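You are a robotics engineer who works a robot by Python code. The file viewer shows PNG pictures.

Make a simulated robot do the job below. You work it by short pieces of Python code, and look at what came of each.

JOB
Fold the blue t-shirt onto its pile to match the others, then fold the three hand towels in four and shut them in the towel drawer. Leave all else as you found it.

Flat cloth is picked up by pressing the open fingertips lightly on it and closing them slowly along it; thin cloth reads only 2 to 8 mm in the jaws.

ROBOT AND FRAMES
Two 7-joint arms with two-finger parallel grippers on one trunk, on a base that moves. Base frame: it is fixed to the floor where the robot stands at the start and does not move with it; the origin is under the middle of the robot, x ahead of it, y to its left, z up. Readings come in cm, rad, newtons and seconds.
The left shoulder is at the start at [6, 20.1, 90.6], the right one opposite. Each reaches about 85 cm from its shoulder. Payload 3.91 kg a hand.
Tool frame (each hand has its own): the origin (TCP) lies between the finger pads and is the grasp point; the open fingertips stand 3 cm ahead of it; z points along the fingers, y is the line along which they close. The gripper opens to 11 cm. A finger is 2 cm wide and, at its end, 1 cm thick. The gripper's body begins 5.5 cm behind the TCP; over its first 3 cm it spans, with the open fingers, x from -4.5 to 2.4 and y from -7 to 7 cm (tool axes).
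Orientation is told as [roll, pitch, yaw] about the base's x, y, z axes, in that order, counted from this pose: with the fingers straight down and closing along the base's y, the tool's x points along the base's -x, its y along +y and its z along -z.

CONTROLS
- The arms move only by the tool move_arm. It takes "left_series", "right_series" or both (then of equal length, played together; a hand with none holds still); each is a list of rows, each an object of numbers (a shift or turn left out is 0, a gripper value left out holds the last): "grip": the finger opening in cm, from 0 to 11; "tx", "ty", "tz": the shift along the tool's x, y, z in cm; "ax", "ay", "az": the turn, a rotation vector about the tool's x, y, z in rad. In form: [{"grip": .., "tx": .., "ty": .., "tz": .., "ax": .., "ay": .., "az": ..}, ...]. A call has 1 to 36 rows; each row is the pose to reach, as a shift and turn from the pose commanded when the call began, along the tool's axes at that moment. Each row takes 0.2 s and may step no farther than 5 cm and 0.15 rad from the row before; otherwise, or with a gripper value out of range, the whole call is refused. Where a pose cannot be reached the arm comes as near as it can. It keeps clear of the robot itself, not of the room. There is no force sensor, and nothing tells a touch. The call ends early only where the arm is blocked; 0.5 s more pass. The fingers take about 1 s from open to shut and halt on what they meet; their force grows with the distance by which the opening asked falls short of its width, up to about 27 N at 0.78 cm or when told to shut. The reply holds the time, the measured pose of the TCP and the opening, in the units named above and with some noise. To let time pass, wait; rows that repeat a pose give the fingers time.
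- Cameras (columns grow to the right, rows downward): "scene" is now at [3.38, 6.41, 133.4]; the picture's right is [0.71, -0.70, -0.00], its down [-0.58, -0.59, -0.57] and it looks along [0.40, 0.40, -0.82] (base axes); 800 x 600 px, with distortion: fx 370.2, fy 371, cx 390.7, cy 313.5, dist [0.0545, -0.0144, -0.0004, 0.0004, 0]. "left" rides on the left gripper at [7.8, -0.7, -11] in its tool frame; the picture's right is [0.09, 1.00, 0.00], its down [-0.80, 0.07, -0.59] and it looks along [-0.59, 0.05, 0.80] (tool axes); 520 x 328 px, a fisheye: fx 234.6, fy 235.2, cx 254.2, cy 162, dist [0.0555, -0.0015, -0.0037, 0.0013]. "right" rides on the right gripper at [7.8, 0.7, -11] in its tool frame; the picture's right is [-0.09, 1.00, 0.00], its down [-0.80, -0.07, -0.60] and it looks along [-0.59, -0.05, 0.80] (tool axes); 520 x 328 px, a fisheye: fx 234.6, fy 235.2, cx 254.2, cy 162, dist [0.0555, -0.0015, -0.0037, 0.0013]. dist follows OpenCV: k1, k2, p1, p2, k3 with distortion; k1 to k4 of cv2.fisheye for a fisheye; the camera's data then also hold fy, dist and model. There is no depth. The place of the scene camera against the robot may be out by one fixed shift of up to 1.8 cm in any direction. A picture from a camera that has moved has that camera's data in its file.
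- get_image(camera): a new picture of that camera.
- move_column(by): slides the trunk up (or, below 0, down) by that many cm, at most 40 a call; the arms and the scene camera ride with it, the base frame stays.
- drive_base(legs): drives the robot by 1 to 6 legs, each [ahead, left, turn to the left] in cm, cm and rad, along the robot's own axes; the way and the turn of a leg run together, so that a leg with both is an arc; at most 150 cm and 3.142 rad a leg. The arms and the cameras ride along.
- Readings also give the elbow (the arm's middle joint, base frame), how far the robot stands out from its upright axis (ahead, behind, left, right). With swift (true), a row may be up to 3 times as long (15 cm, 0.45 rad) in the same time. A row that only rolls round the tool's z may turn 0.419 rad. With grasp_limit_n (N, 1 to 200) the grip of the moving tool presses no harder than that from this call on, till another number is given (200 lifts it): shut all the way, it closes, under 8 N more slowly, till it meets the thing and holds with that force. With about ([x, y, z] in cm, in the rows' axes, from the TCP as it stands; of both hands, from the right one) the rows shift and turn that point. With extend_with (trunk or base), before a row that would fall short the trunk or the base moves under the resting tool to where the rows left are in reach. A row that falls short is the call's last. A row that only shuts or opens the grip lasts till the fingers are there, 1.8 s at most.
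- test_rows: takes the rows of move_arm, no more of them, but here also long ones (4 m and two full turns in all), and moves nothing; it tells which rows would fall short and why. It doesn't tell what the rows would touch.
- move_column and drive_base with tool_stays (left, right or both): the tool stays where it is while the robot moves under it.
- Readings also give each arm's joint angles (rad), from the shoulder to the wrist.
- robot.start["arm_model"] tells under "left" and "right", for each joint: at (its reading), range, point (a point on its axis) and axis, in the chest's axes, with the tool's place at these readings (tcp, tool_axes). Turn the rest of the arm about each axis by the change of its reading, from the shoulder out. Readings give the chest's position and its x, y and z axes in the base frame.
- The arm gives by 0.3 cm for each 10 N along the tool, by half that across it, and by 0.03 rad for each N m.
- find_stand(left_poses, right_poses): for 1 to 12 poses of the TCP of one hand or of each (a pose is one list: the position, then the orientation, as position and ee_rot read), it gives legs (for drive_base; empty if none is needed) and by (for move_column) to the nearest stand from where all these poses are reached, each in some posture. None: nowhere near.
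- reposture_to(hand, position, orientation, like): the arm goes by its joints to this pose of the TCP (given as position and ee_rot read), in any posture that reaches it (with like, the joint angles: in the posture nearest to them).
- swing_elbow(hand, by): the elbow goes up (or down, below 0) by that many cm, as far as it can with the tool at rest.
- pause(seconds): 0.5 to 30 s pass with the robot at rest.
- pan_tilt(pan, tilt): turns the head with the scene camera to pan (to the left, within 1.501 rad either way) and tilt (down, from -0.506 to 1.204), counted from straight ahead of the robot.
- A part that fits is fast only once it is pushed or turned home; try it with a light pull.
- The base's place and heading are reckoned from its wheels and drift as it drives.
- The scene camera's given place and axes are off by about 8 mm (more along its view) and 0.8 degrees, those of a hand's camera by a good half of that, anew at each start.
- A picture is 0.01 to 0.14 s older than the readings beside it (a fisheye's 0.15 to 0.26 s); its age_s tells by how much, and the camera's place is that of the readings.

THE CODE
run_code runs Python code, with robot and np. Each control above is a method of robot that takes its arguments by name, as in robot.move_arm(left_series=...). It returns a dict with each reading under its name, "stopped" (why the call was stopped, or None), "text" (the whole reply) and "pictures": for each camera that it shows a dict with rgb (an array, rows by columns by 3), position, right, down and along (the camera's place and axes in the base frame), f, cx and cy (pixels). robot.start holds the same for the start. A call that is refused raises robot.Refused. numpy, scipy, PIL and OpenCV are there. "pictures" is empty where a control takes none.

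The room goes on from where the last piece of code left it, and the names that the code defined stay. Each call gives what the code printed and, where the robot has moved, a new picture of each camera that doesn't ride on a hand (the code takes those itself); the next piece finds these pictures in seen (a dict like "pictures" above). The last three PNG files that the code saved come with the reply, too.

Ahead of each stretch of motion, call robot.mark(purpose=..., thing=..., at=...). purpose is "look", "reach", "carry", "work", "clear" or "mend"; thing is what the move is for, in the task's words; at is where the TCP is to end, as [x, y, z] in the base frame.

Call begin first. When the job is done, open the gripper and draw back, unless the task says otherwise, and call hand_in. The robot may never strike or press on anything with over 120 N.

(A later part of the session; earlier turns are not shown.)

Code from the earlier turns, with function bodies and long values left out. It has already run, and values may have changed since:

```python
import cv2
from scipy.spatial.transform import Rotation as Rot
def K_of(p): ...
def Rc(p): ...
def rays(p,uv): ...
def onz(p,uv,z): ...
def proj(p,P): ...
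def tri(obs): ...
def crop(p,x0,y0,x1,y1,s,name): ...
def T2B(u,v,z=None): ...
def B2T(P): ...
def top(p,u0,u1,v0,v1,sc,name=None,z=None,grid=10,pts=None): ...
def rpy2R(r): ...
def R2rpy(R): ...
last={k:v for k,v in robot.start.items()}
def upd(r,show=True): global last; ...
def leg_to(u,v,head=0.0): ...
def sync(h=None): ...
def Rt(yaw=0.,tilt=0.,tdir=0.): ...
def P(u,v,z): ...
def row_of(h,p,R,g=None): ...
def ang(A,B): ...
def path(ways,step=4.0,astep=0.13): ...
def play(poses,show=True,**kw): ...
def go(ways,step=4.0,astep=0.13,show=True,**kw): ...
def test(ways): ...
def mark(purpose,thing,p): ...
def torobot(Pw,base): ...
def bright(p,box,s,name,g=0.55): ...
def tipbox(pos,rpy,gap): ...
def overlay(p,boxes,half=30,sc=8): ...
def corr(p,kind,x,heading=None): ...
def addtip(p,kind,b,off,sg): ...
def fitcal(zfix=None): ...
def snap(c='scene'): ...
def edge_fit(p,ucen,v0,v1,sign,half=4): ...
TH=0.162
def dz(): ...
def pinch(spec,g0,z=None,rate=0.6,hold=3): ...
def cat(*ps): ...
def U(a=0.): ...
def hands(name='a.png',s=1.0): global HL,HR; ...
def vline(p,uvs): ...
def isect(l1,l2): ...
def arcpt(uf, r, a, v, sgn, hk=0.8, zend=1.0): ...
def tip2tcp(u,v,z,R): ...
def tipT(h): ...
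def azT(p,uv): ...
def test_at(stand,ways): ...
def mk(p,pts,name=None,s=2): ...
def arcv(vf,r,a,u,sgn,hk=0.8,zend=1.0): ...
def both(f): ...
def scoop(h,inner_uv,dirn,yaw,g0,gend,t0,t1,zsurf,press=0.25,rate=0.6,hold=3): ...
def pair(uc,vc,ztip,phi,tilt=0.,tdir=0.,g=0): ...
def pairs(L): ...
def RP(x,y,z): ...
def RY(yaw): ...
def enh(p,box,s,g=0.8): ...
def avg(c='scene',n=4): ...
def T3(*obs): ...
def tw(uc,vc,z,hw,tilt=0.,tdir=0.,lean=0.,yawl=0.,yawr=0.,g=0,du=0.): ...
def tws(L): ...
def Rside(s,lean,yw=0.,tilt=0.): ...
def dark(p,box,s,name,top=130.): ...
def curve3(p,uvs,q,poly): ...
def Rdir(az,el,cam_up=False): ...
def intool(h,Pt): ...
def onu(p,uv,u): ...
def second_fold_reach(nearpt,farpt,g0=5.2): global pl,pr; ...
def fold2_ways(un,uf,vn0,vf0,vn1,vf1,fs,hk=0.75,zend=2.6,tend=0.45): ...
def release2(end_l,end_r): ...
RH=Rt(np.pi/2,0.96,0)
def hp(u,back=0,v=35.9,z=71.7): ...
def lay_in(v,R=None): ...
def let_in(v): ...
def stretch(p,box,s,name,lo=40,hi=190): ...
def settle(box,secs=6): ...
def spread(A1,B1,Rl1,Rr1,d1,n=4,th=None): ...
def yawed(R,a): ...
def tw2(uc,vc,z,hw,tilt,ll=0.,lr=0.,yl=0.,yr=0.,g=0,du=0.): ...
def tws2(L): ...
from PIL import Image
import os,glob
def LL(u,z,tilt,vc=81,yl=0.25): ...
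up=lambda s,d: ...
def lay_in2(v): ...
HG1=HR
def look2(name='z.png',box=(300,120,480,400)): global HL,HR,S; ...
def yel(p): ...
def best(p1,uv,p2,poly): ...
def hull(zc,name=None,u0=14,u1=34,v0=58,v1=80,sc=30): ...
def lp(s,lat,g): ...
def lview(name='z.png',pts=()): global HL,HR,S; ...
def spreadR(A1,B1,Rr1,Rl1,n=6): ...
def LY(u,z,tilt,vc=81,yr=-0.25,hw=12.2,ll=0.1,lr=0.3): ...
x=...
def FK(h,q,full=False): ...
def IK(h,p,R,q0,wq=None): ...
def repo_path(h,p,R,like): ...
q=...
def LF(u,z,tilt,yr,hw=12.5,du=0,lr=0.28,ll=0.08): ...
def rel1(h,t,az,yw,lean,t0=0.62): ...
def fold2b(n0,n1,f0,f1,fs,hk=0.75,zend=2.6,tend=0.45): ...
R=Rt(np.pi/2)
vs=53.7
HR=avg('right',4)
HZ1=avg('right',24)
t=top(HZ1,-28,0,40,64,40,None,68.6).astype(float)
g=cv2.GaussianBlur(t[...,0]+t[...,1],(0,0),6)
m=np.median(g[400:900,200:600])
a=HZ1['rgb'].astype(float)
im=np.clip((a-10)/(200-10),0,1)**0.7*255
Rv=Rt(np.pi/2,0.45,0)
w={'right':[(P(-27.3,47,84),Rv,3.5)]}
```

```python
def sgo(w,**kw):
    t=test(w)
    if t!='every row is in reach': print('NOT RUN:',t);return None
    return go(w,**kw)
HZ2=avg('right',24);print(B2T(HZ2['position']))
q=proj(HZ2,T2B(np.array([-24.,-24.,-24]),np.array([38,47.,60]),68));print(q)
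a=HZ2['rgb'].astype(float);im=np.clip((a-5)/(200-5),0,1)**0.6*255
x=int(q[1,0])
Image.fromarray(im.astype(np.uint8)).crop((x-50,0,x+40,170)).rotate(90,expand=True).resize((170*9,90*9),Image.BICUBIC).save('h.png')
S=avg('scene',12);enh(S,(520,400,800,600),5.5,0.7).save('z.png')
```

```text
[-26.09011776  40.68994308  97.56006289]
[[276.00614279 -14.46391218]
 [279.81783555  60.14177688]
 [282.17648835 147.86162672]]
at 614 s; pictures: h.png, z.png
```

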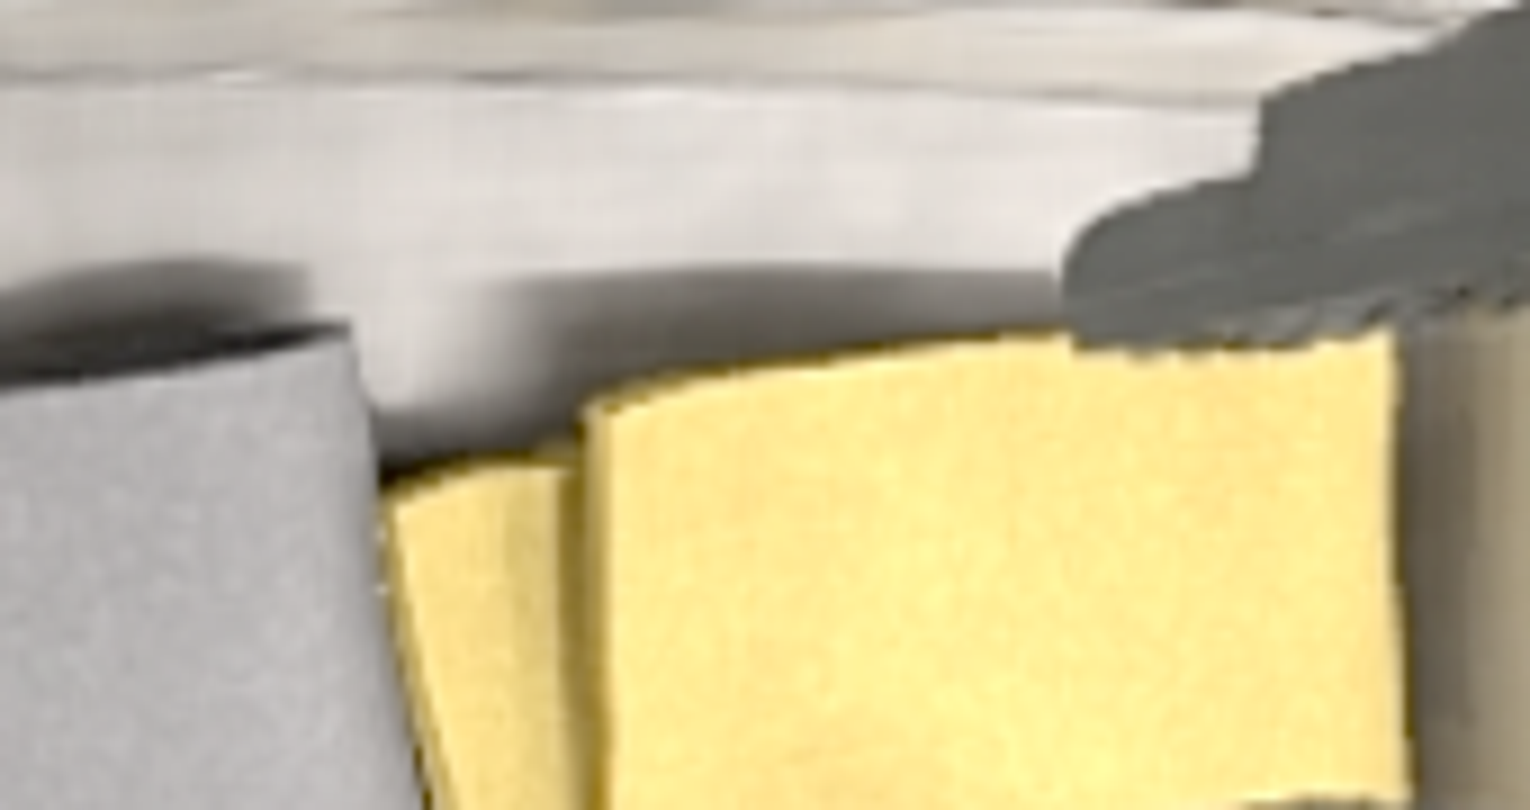

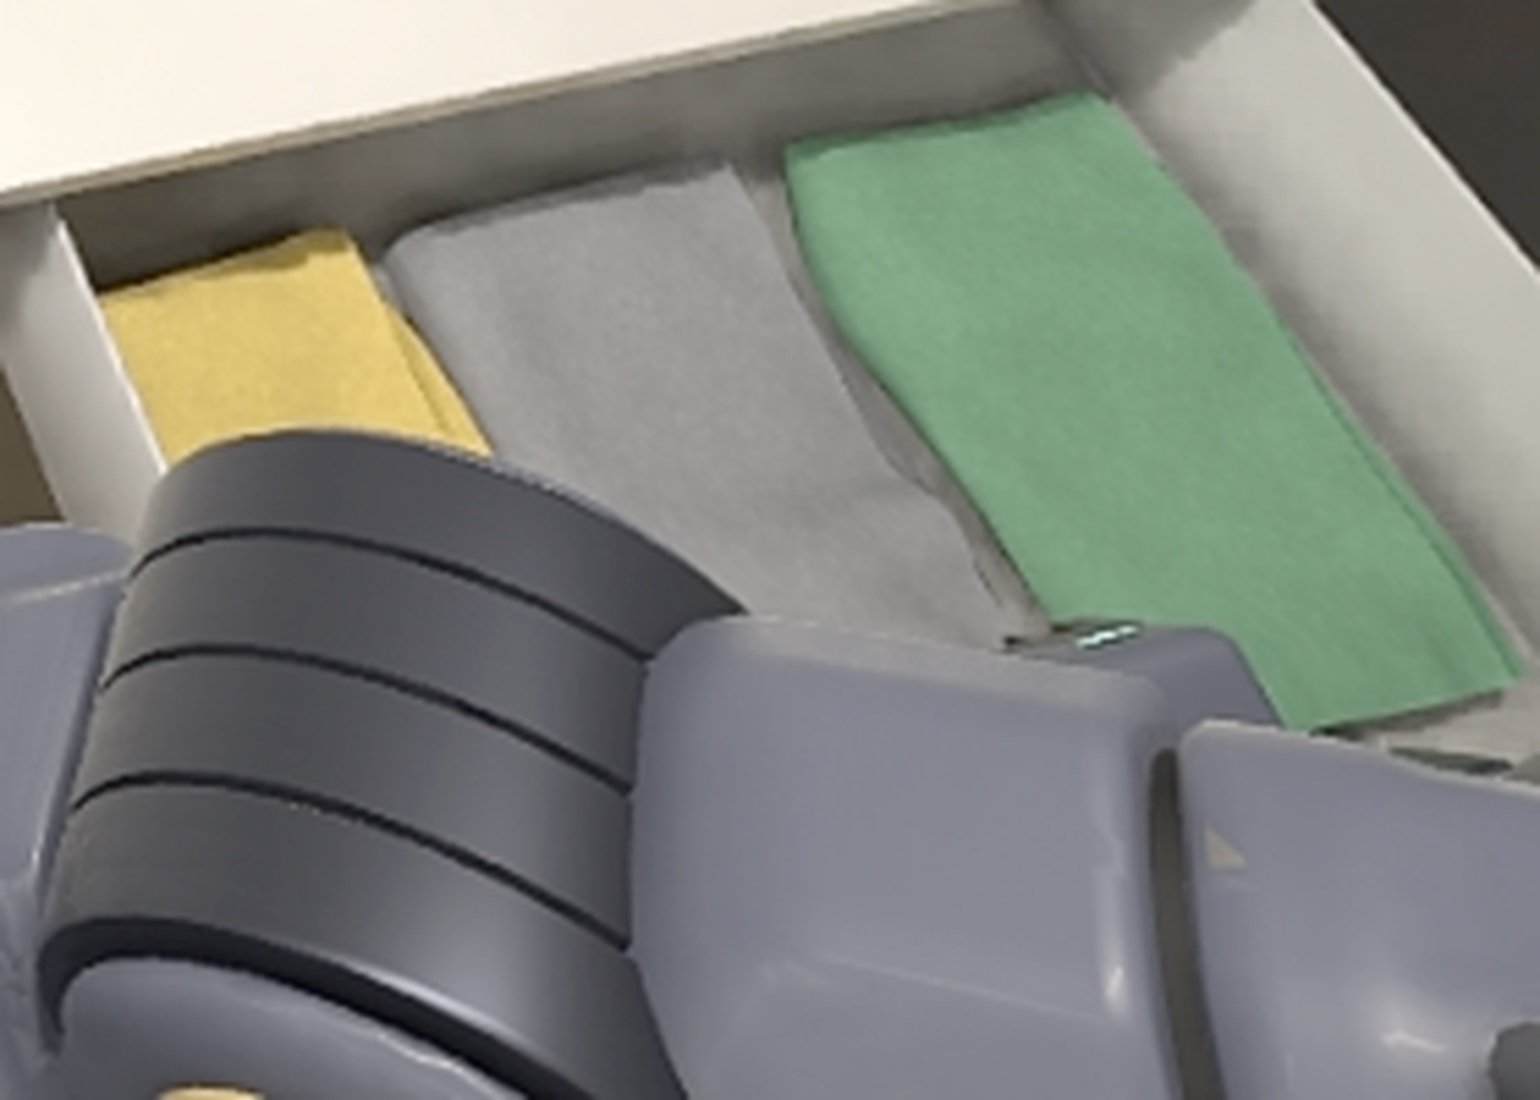

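```python
W=Image.new('RGB',(1400,640))
top(HZ2,-170,-10,-10,165,4,'t1.png',0.,10);top(HG1,-170,-10,-10,165,4,'t2.png',0.,10)
W.paste(Image.open('t1.png'),(0,0));W.paste(Image.open('t2.png'),(700,0));W.save('z.png')
enh(HZ2,(0,0,520,328),2.8,0.7).save('h.png')
os.remove('t1.png');os.remove('t2.png')
```

```text
at 614 s; pictures: z.png, h.png
```

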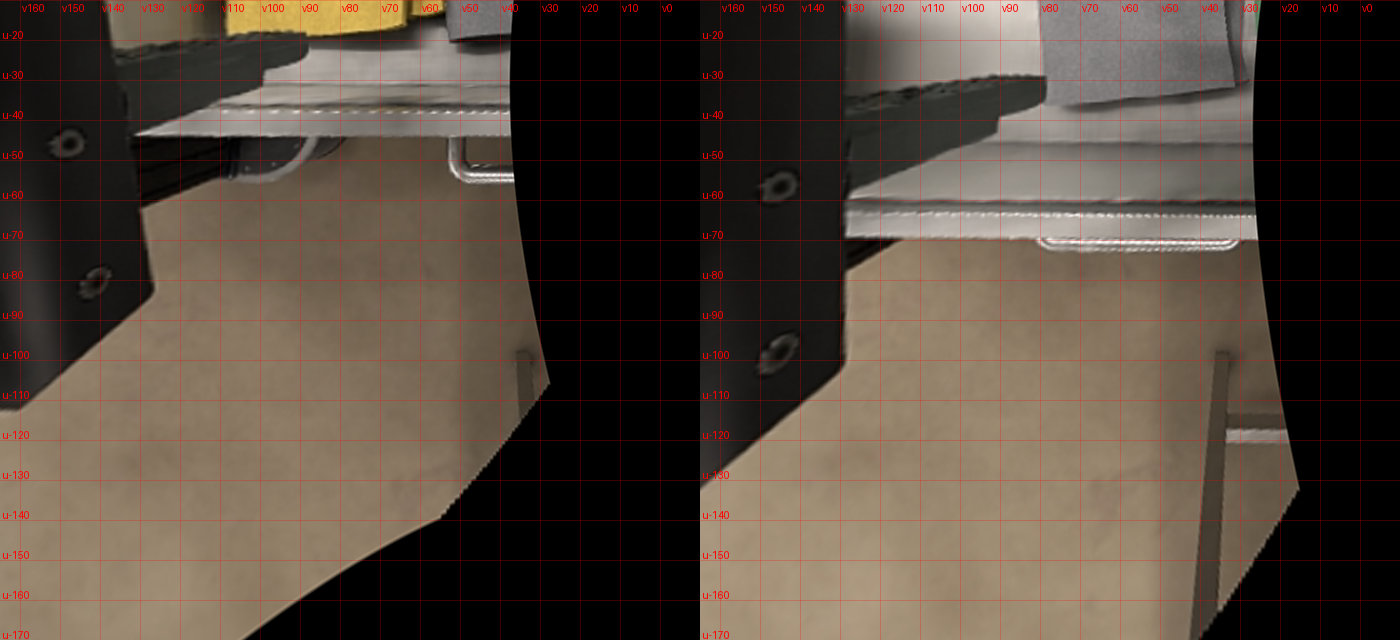

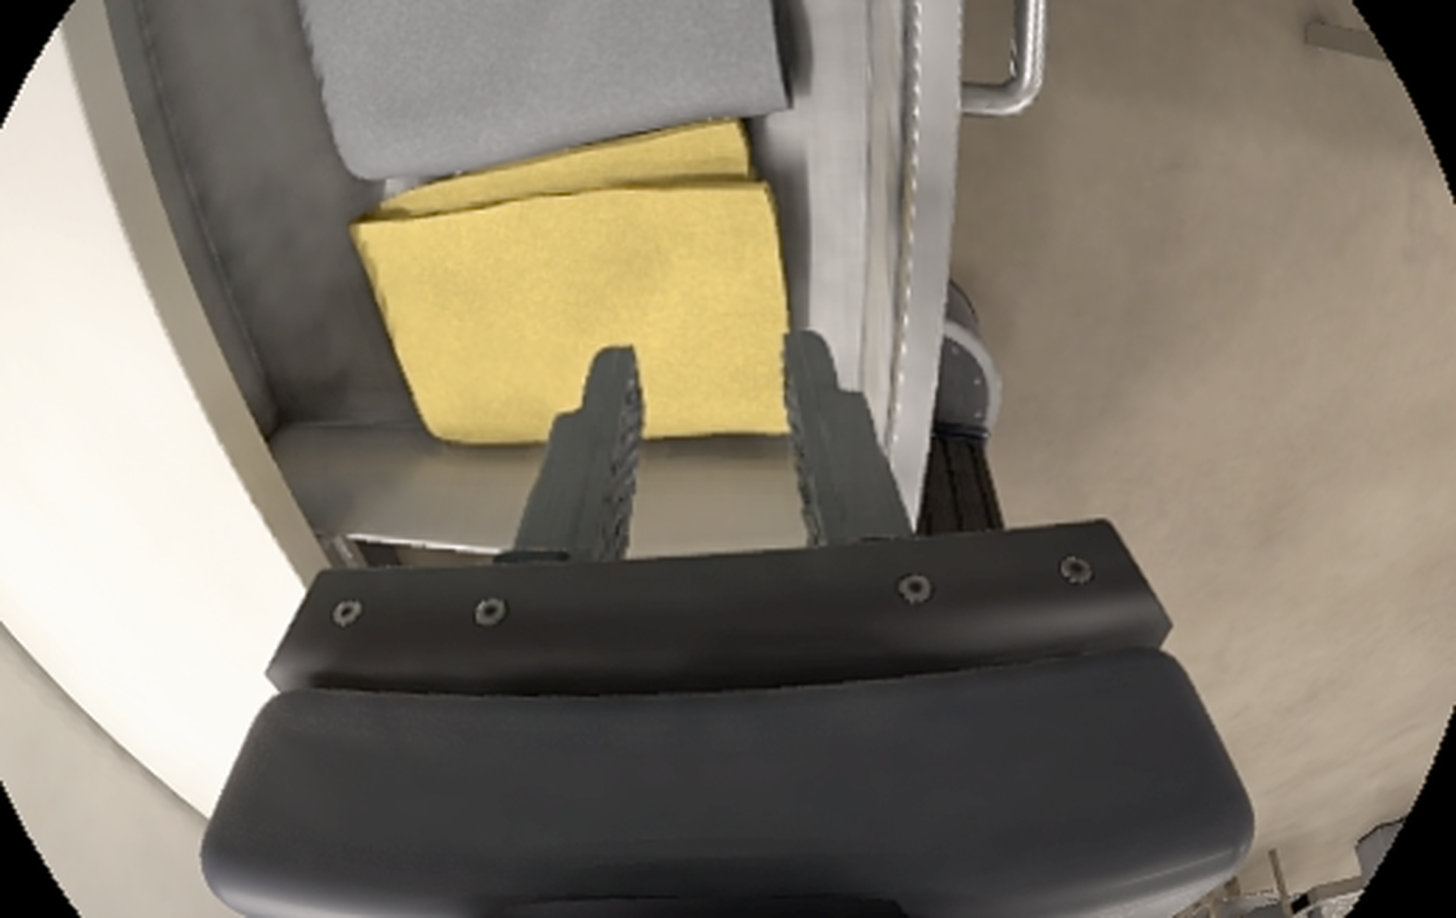

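```python
def IKat(stand,h,p,R,q0):
    u,v,hd=stand;x,y,hh=last['robot x, y, heading']
    Rz=Rot.from_euler('z',hh-(TH+hd)).as_matrix();c=P(u,v,0)
    return IK(h,Rz@(p-c)+np.array([x,y,0]),Rz@R,np.array(q0,float))
poses={'yel':(P(-21,53.6,70.3),Rt(np.pi/2,0.2,0)),'grey':(P(-21,37,70.3),Rt(np.pi/2,0.2,0)),'look':(P(-27.3,47,84),Rt(np.pi/2,0.45,0)),'pre':(hp(-34,7),RH),'h0':(hp(-34),RH),'h1':(hp(-3.9),RH),'up':(P(-10,53.6,100),Rt(np.pi/2))}
for stand in((-52,84,-0.6),(-55,84,-0.3),(-50,88,-0.7),(-55,78,-0.5)):
    print(stand)
    for k,(p,R_) in poses.items():
        q,e=IKat(stand,'right',p,R_,[0.5,0.9,0.2,1.8,-0.5,0.3,-2.0]);print('  ',k,q.round(2),round(e,2))
```

```text
(-52, 84, -0.6)
   yel [-0.32  1.45 -0.29  1.73 -0.09 -0.13 -1.81] 0.0
   grey [ 0.18  1.34 -0.11  1.44 -0.54  0.18 -1.87] 0.0
   look [ 0.06  0.92 -0.14  2.18 -0.22 -0.34 -2.14] 0.0
   pre [ 1.11  1.13  0.04  1.89 -1.54 -0.75 -1.82] 0.0
   h0 [ 1.04  1.29  0.13  1.76 -1.42 -0.66 -1.88] 0.0
   h1 [ 0.62  1.67  0.63  1.13 -0.95 -0.11 -2.17] 0.0
   up [-0.31  0.93  0.16  1.39 -0.53  1.05 -1.43] 0.0
(-55, 84, -0.3)
   yel [-0.03  1.35 -0.3   1.84 -0.03 -0.24 -1.88] 0.0
   grey [ 0.46  1.21 -0.14  1.56 -0.47  0.07 -1.92] 0.0
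   look [ 0.4   0.81 -0.13  2.28 -0.26 -0.44 -2.15] 0.0
   pre [ 1.38  1.09 -0.04  1.92 -1.53 -0.92 -1.84] 0.0
   h0 [ 1.3   1.23  0.06  1.81 -1.4  -0.83 -1.88] 0.0
   h1 [ 0.84  1.47  0.44  1.27 -0.98 -0.32 -1.93] 0.0
   up [-0.07  0.75  0.1   1.55 -0.51  0.97 -1.4 ] 0.0
(-50, 88, -0.7)
   yel [-0.27  1.45 -0.27  1.67 -0.21 -0.07 -1.83] 0.0
   grey [ 0.23  1.38 -0.    1.31 -0.61  0.31 -1.95] 0.0
   look [ 0.11  0.92 -0.09  2.08 -0.37 -0.21 -2.11] 0.0
   pre [ 0.93  1.14 -0.05  1.75 -1.65 -0.8  -1.6 ] 0.0
   h0 [ 0.87  1.29  0.02  1.63 -1.55 -0.71 -1.63] 0.0
   h1 [ 0.26  1.61  0.06  0.97 -1.44 -0.42 -1.12] 0.0
   up [-0.31  0.96  0.18  1.33 -0.54  1.08 -1.53] 0.0
(-55, 78, -0.5)
   yel [-0.42  1.49 -0.3   1.74  0.04 -0.15 -1.74] 0.0
   grey [ 0.06  1.34 -0.22  1.55 -0.38  0.05 -1.81] 0.0
   look [-0.06  0.97 -0.15  2.26 -0.01 -0.48 -2.13] 0.0
   pre [ 1.28  1.19  0.14  2.06 -1.32 -0.73 -2.17] 0.0
   h0 [ 1.15  1.35  0.19  1.91 -1.16 -0.7  -2.23] 0.0
   h1 [ 0.46  1.57  0.33  1.26 -0.67 -0.38 -2.09] 0.0
   up [-0.36  0.94  0.14  1.39 -0.51  1.04 -1.31] 0.0
at 614 s; pictures: none, as the robot has not moved
```

```python
mark('reach','towel drawer',hp(-34,7))
leg=leg_to(-52,84,-0.55);print(leg)
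r=robot.drive_base(legs=[leg],tool_stays='right');upd(r,True);sync()
print(r['text'][:100],r['stopped'])
S=avg('scene',6)
top(S,-40,10,0,70,16,'t1.png',68,10)
```

```text
[-22.374876100835607, -21.0885369388514, -0.448]
t 621.3 stopped None base [-24.79, 79.15, -0.378] chest z 114.16
  left T [  4.1  77.1 104.1] rot [-0.    0.   -2.38] gap 3.43 q [-0.14  0.61 -0.16  1.53 -0.31  1.02 -1.83]
  right T [-23.9  49.1  86.9] rot [-0.16  0.    1.74] gap 3.49 q [-0.35  0.89 -0.41  2.04  0.3   0.14 -2.34]
time: 621.3
left_position: [31.99, 80.91, 104.07]
left_ee_rot: [-0.002, 0.004, -2.38]
left_finger_ga None
at 621 s; pictures: scene, t1.png
```

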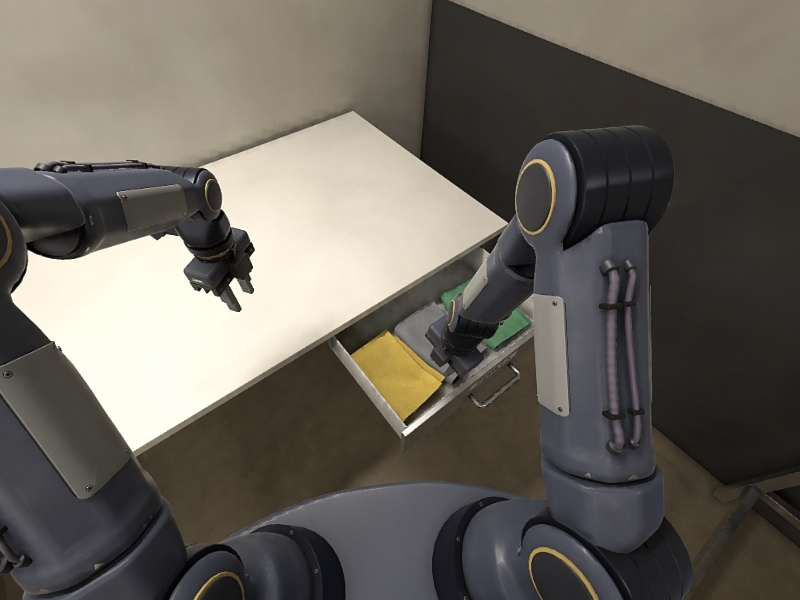

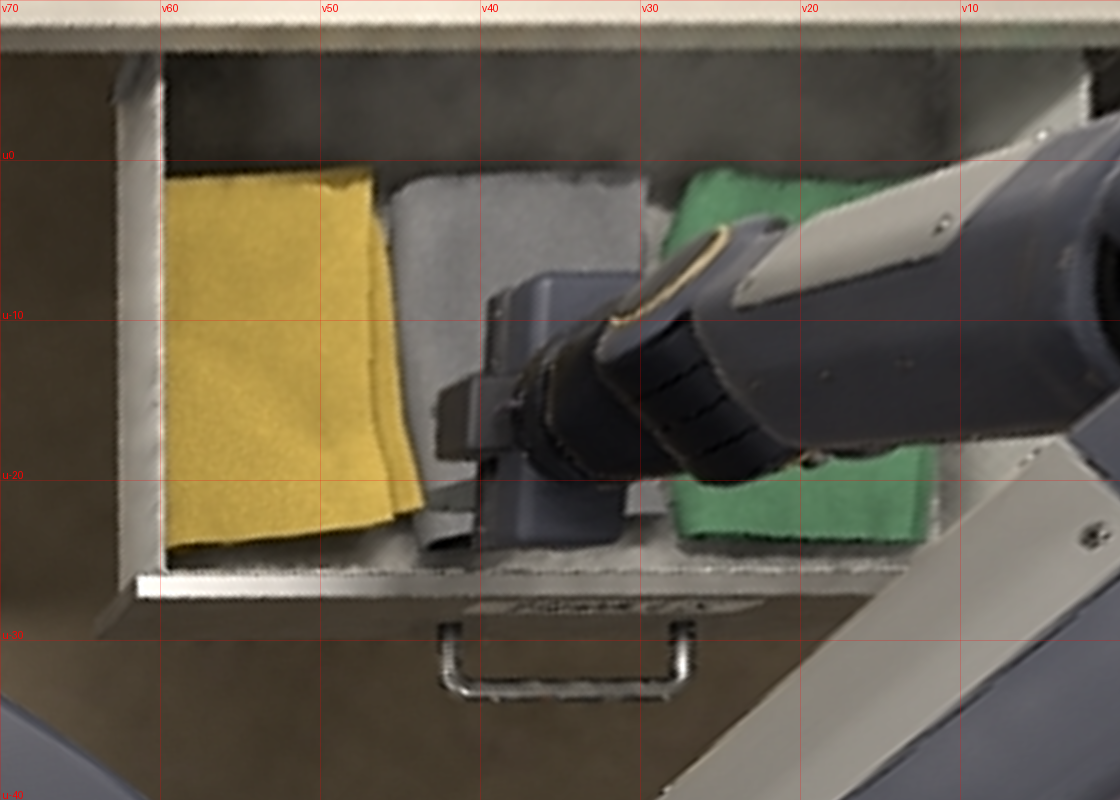

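```python
Rv=Rt(np.pi/2,0.45,0)
w={'right':[(P(-27.0,48.5,83.8),Rv,3.5)]}
mark('look','yellow hand towel',w['right'][-1][0])
r=sgo(w,step=2)
HZ3=avg('right',24);print(B2T(HZ3['position']))
q=proj(HZ3,T2B(np.array([-24.,-24.,-24]),np.array([38,47.,60]),68));print(q)
a=HZ3['rgb'].astype(float);im=np.clip((a-5)/(200-5),0,1)**0.6*255
x=int(q[1,0])
Image.fromarray(im.astype(np.uint8)).crop((x-50,0,x+40,170)).rotate(-90,expand=True).resize((170*9,90*9),Image.BICUBIC).save('h.png')
S=avg('scene',12);enh(S,(340,270,540,440),7,0.7).save('z.png')
```

```text
t 622.9 stopped None base [-24.78, 79.15, -0.378] chest z 114.16
  left T [  4.1  77.1 104. ] rot [-0.    0.   -2.38] gap 3.43 q [-0.14  0.61 -0.16  1.53 -0.31  1.02 -1.83]
  right T [-27.2  48.4  83.8] rot [-0.45  0.    1.73] gap 3.49 q [ 0.23  0.9   0.    2.23  0.04 -0.38 -2.44]
[-32.40517484  40.61394331  93.34946319]
[[284.34525892 -17.36708197]
 [288.33154926  65.29232094]
 [289.75563632 159.09199886]]
at 623 s; pictures: scene, h.png, z.png
```

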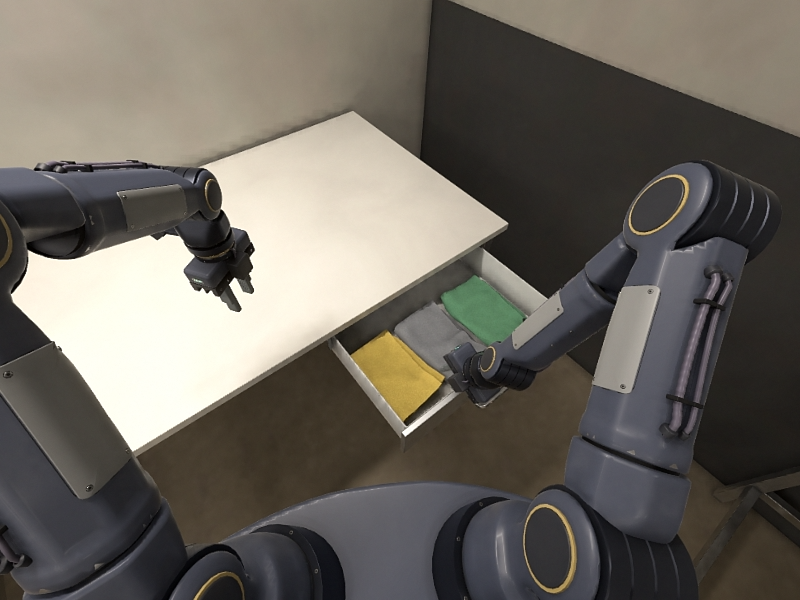

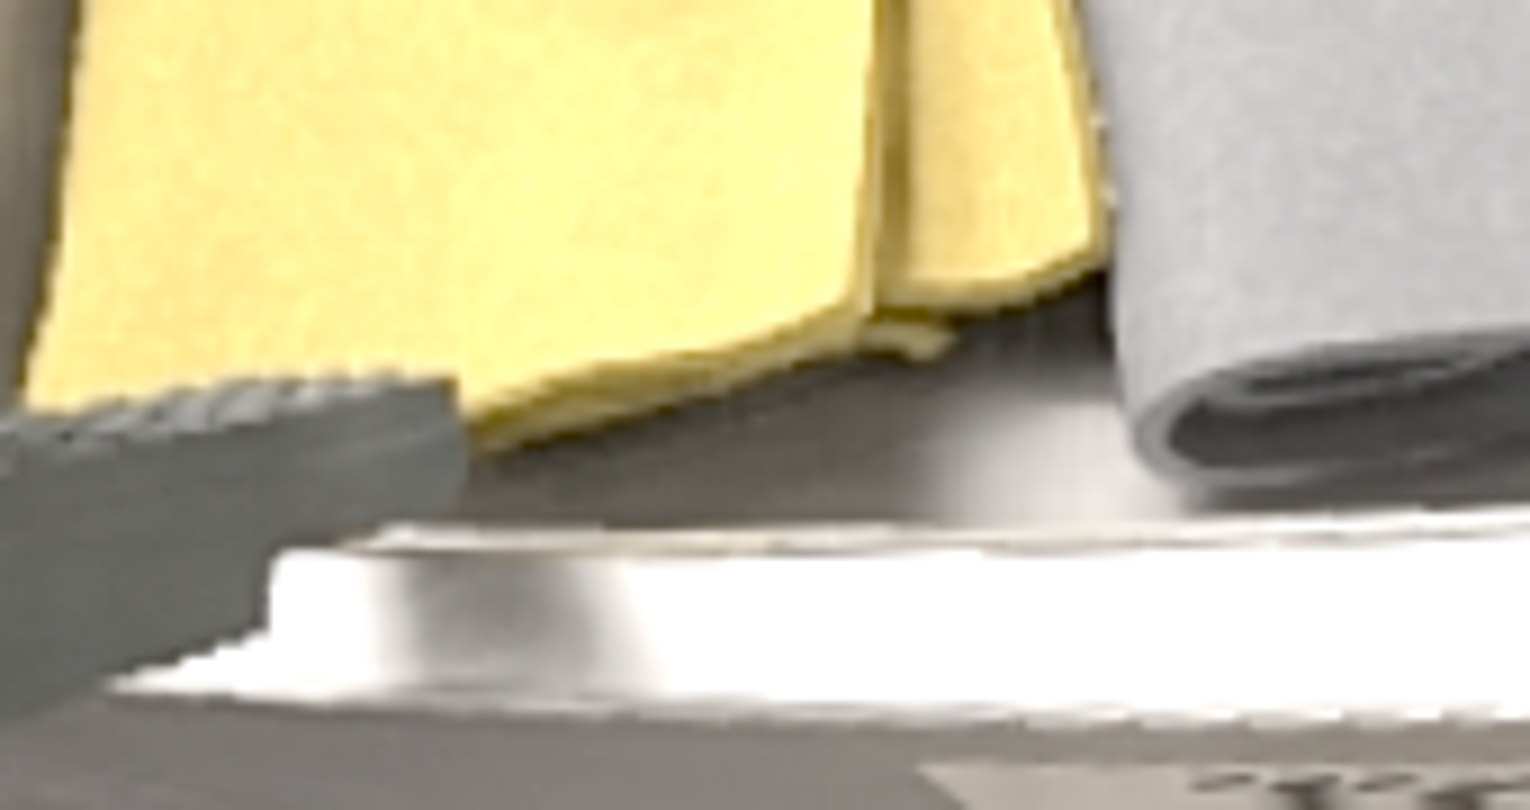

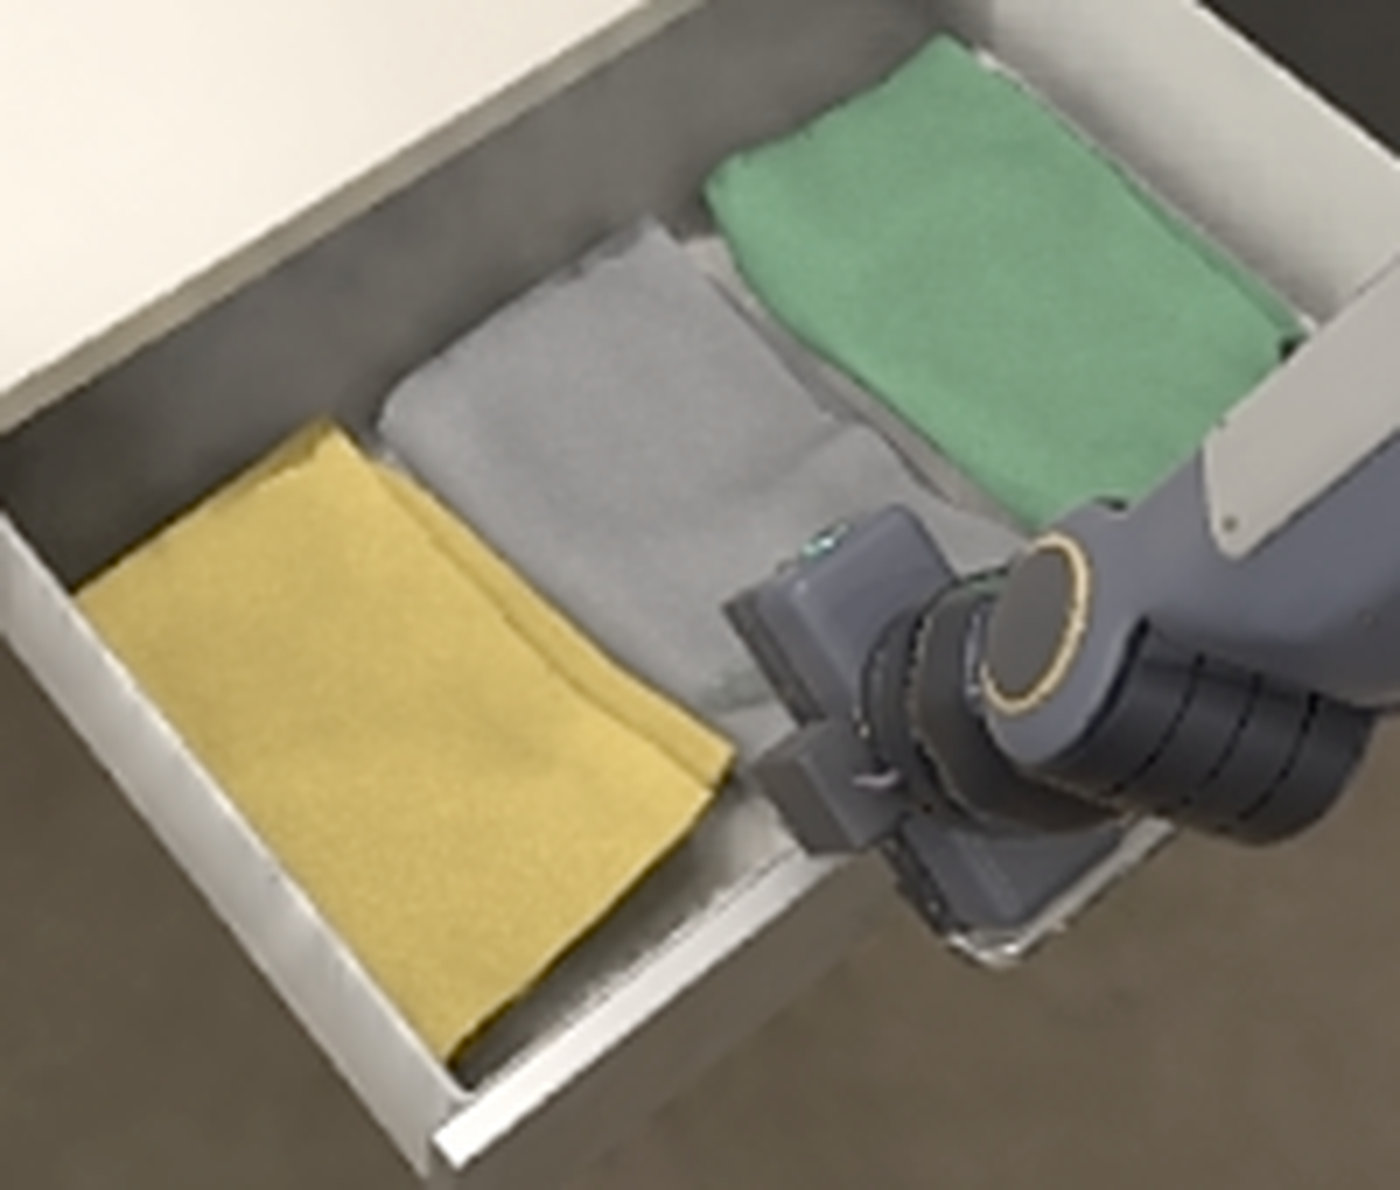

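```python
HZ3=avg('right',40)
a=HZ3['rgb'].astype(float);g=a[...,0]*0.6+a[...,1]*0.4
im=np.clip((g-20)/(190-20),0,1)**0.8*255
Image.fromarray(im.astype(np.uint8)).crop((264,40,304,125)).rotate(-90,expand=True).resize((85*18,40*18),Image.LANCZOS).save('h.png')
for y in (70,75,80,85,90,95,100,105,110,115):print(y,g[y,270:298].round().astype(int).tolist())
S=avg('scene',30);enh(S,(395,365,455,425),20,0.55).save('z.png')
```

```text
70 [94, 84, 43, 45, 75, 83, 49, 17, 17, 23, 28, 35, 39, 41, 43, 43, 44, 45, 49, 50, 51, 54, 57, 59, 59, 58, 108, 149]
75 [149, 126, 115, 114, 102, 90, 65, 35, 24, 21, 28, 33, 37, 38, 39, 40, 40, 42, 42, 43, 46, 49, 54, 54, 54, 53, 115, 170]
80 [223, 223, 203, 133, 102, 97, 94, 73, 27, 27, 30, 26, 29, 36, 36, 38, 38, 42, 43, 42, 42, 46, 49, 53, 53, 51, 100, 166]
85 [224, 221, 226, 230, 206, 148, 98, 98, 87, 56, 33, 29, 31, 30, 40, 39, 37, 40, 42, 42, 42, 44, 44, 47, 49, 49, 83, 167]
90 [224, 229, 225, 225, 228, 220, 180, 105, 99, 79, 73, 55, 26, 26, 28, 32, 35, 36, 37, 40, 41, 43, 44, 44, 44, 43, 67, 175]
95 [218, 217, 220, 218, 220, 226, 221, 145, 112, 77, 61, 61, 52, 21, 20, 25, 29, 33, 37, 38, 42, 43, 45, 46, 45, 41, 49, 151]
100 [221, 217, 224, 227, 226, 225, 229, 218, 133, 89, 75, 65, 62, 65, 30, 19, 22, 27, 33, 38, 38, 39, 43, 45, 45, 41, 46, 132]
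105 [220, 226, 225, 224, 224, 225, 224, 230, 193, 138, 90, 66, 73, 73, 63, 37, 18, 21, 27, 32, 34, 36, 38, 40, 44, 42, 68, 130]
110 [217, 215, 217, 222, 225, 222, 216, 220, 225, 204, 165, 127, 72, 66, 66, 57, 38, 18, 22, 27, 31, 36, 41, 43, 43, 44, 65, 127]
115 [223, 224, 221, 220, 220, 221, 220, 218, 218, 218, 213, 195, 155, 91, 55, 48, 52, 55, 35, 32, 35, 37, 39, 43, 43, 42, 65, 119]
at 623 s; pictures: h.png, z.png
```

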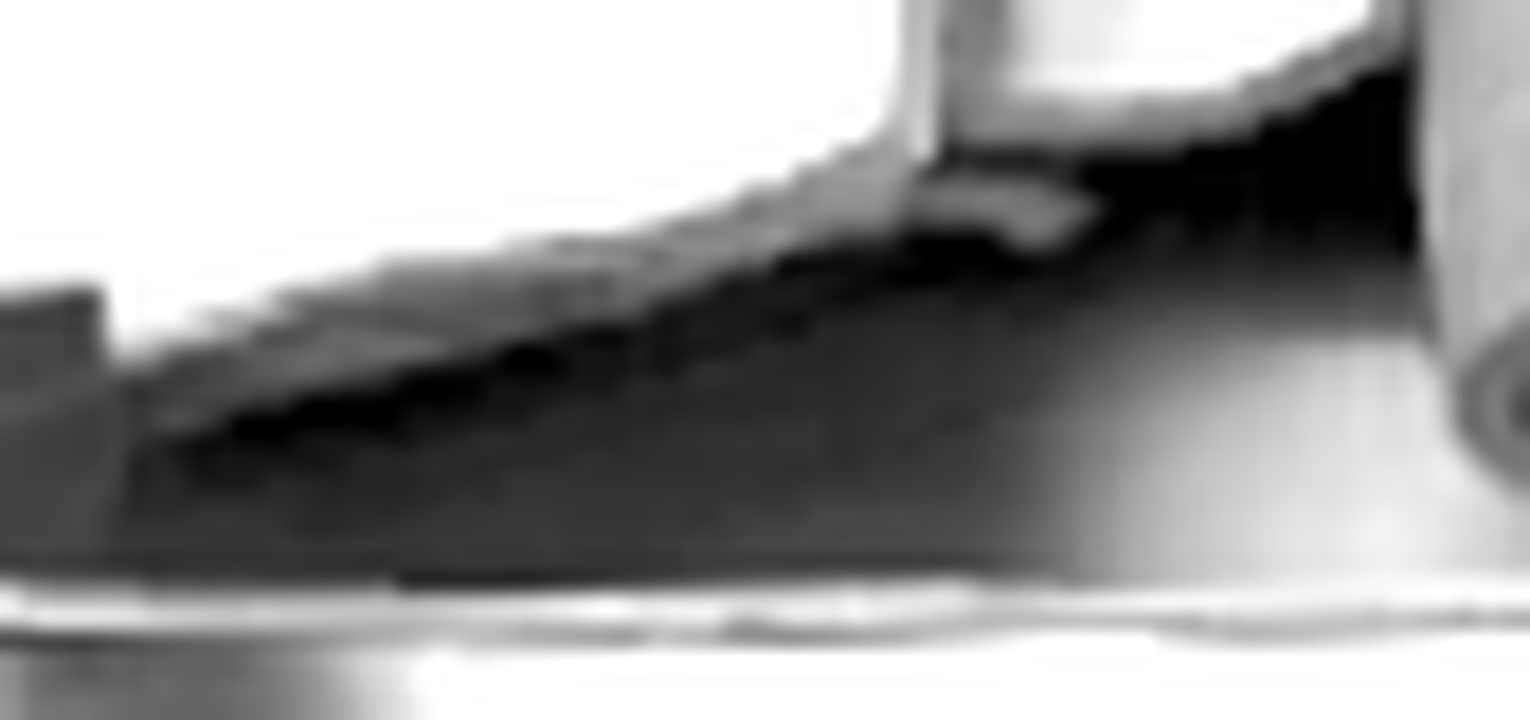

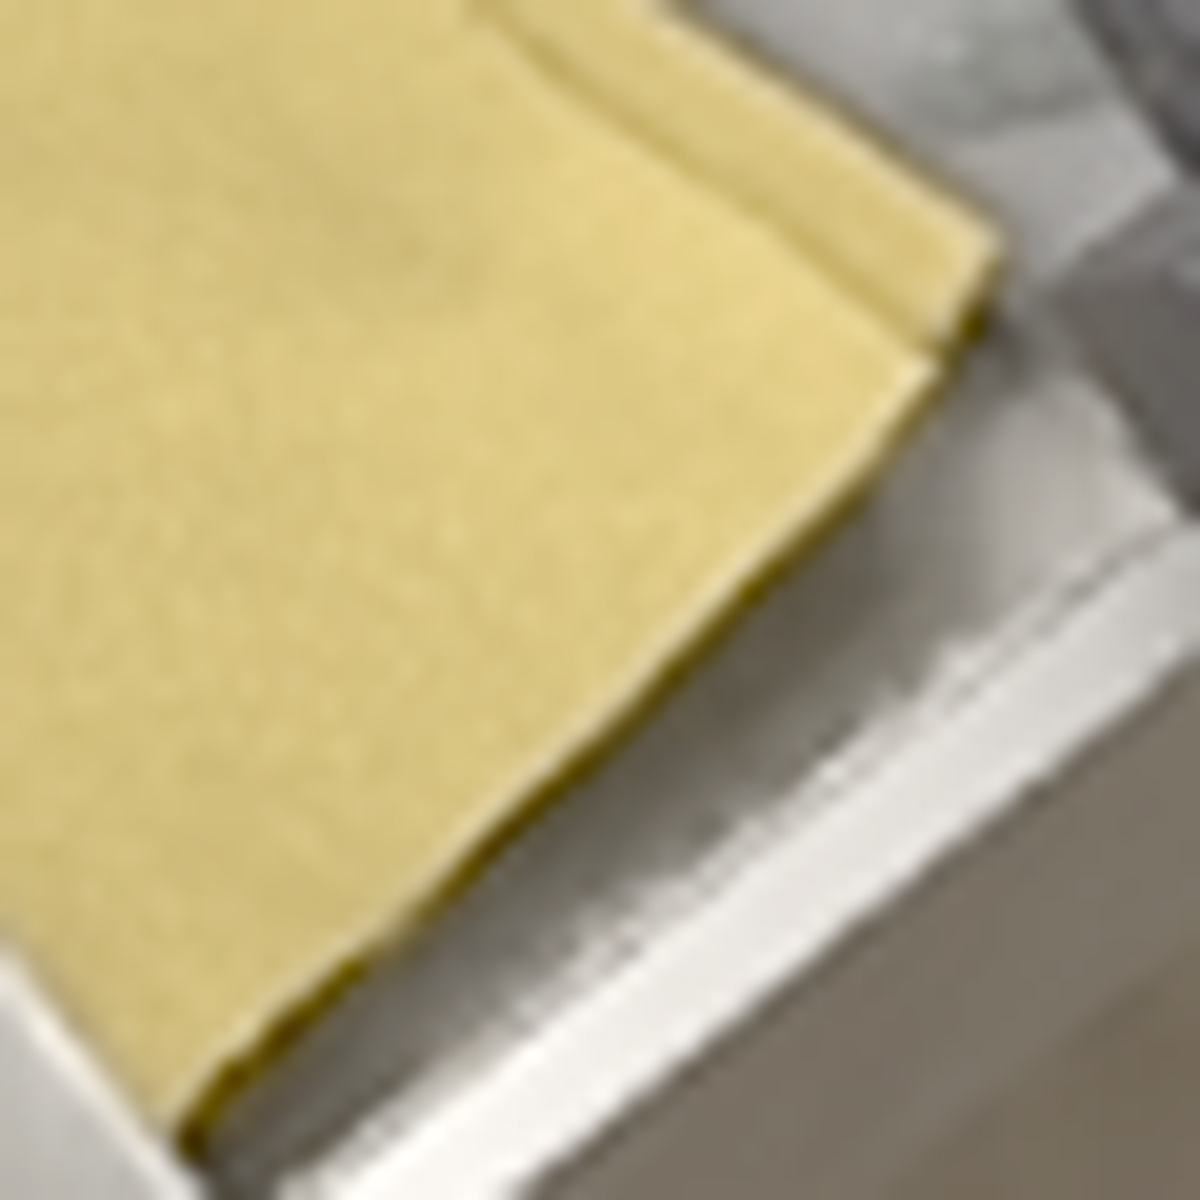

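```python
print(T3((S,(441.75,383.4)),(HZ3,(271.5,75.3))))
w={'right':[(P(-27.3,32.5,83.8),Rv,3.5)]}
mark('look','grey hand towel',w['right'][-1][0])
r=sgo(w,step=3)
HZ4=avg('right',40);print(B2T(HZ4['position']))
q=proj(HZ4,T2B(np.array([-24.,-24.,-24]),np.array([30,47.,60]),68));print(q)
a=HZ4['rgb'].astype(float);im=np.clip((a-5)/(200-5),0,1)**0.6*255
x=int(q[0,0])
Image.fromarray(im.astype(np.uint8)).crop((x-45,30,x+25,200)).rotate(-90,expand=True).resize((170*9,70*9),Image.LANCZOS).save('h.png')
```

```text
[-23.7  47.   72.2] [0.06, 0.06]
[-23.68602721  47.03866544  72.21      ]
t 625.2 stopped None base [-24.78, 79.15, -0.378] chest z 114.16
  left T [  4.   77.2 104.2] rot [-0.    0.01 -2.38] gap 3.43 q [-0.14  0.61 -0.16  1.53 -0.31  1.02 -1.83]
  right T [-27.4  32.6  83.7] rot [-0.45  0.    1.73] gap 3.49 q [ 0.64  0.86  0.17  1.83 -0.25  0.08 -2.49]
[-32.76766247  24.69388272  93.3693664 ]
[[284.7185206   55.51313597]
 [287.35206923 174.32730049]
 [286.99313399 228.33395584]]
at 625 s; pictures: scene, h.png
```

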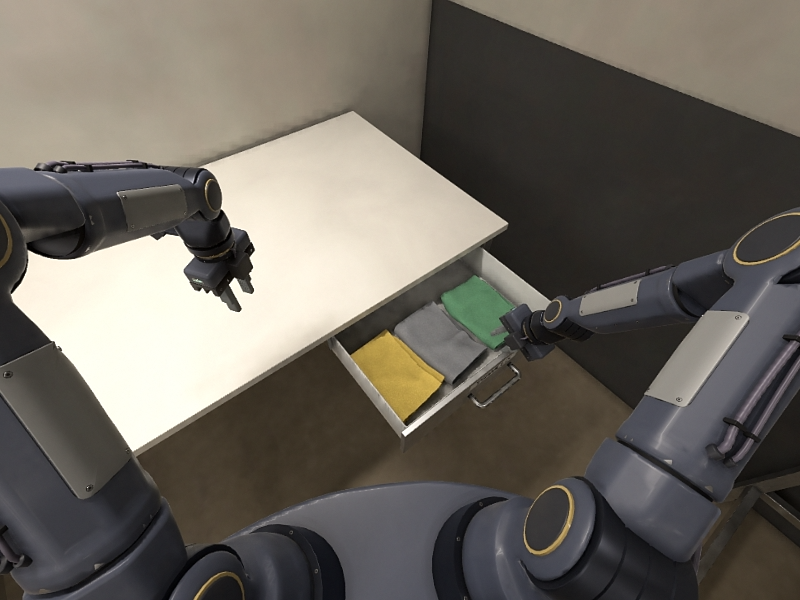

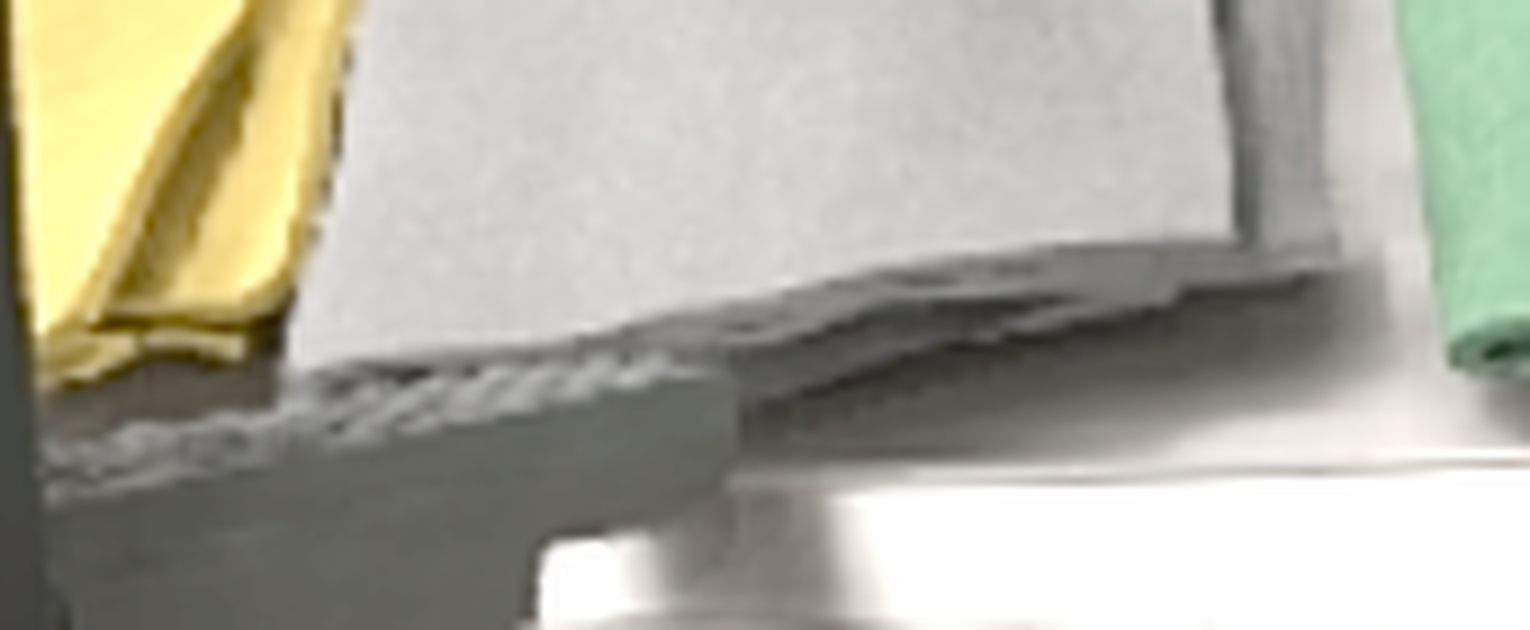

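```python
print('top');T3((HZ4,(273.3,189.5)),(HZ3,(271.5,75.3)))
print('third');T3((HZ4,(271.2,167.8)),(HZ3,(266.8,47.2)))
print('hook');T3((HZ4,(277.9,173.3)),(HZ3,(276.5,65.5)))
print('grey top near-left');T3((HZ4,(280.5,167.8)),(HZ3,(238+425/9,170-1140/9)))
S=avg('scene',30);enh(S,(385,325,525,425),11,0.55).save('z.png')
a=HZ4['rgb'].astype(float);g=a[...,0]*0.6+a[...,1]*0.4
W=Image.new('L',(1500,1100))
im=np.clip((g-10)/(200-10),0,1)**0.7*255
W.paste(Image.fromarray(im.astype(np.uint8)).crop((258,155,292,205)).rotate(-90,expand=True).resize((50*18,34*18),Image.LANCZOS),(0,0))
im=np.clip((g-10)/(110-10),0,1)**0.8*255
W.paste(Image.fromarray(im.astype(np.uint8)).crop((260,45,292,145)).rotate(-90,expand=True).resize((100*15,32*15),Image.LANCZOS),(0,620));W.save('h.png')
```

```text
top
[-23.2  47.3  71.4] [0.09, 0.09]
third
[-22.4  44.6  70.1] [0.02, 0.02]
hook
[-22.6  47.   68.2] [0.04, 0.04]
grey top near-left
[-24.1  44.2  70.1] [0.33, 0.33]
at 625 s; pictures: z.png, h.png
```

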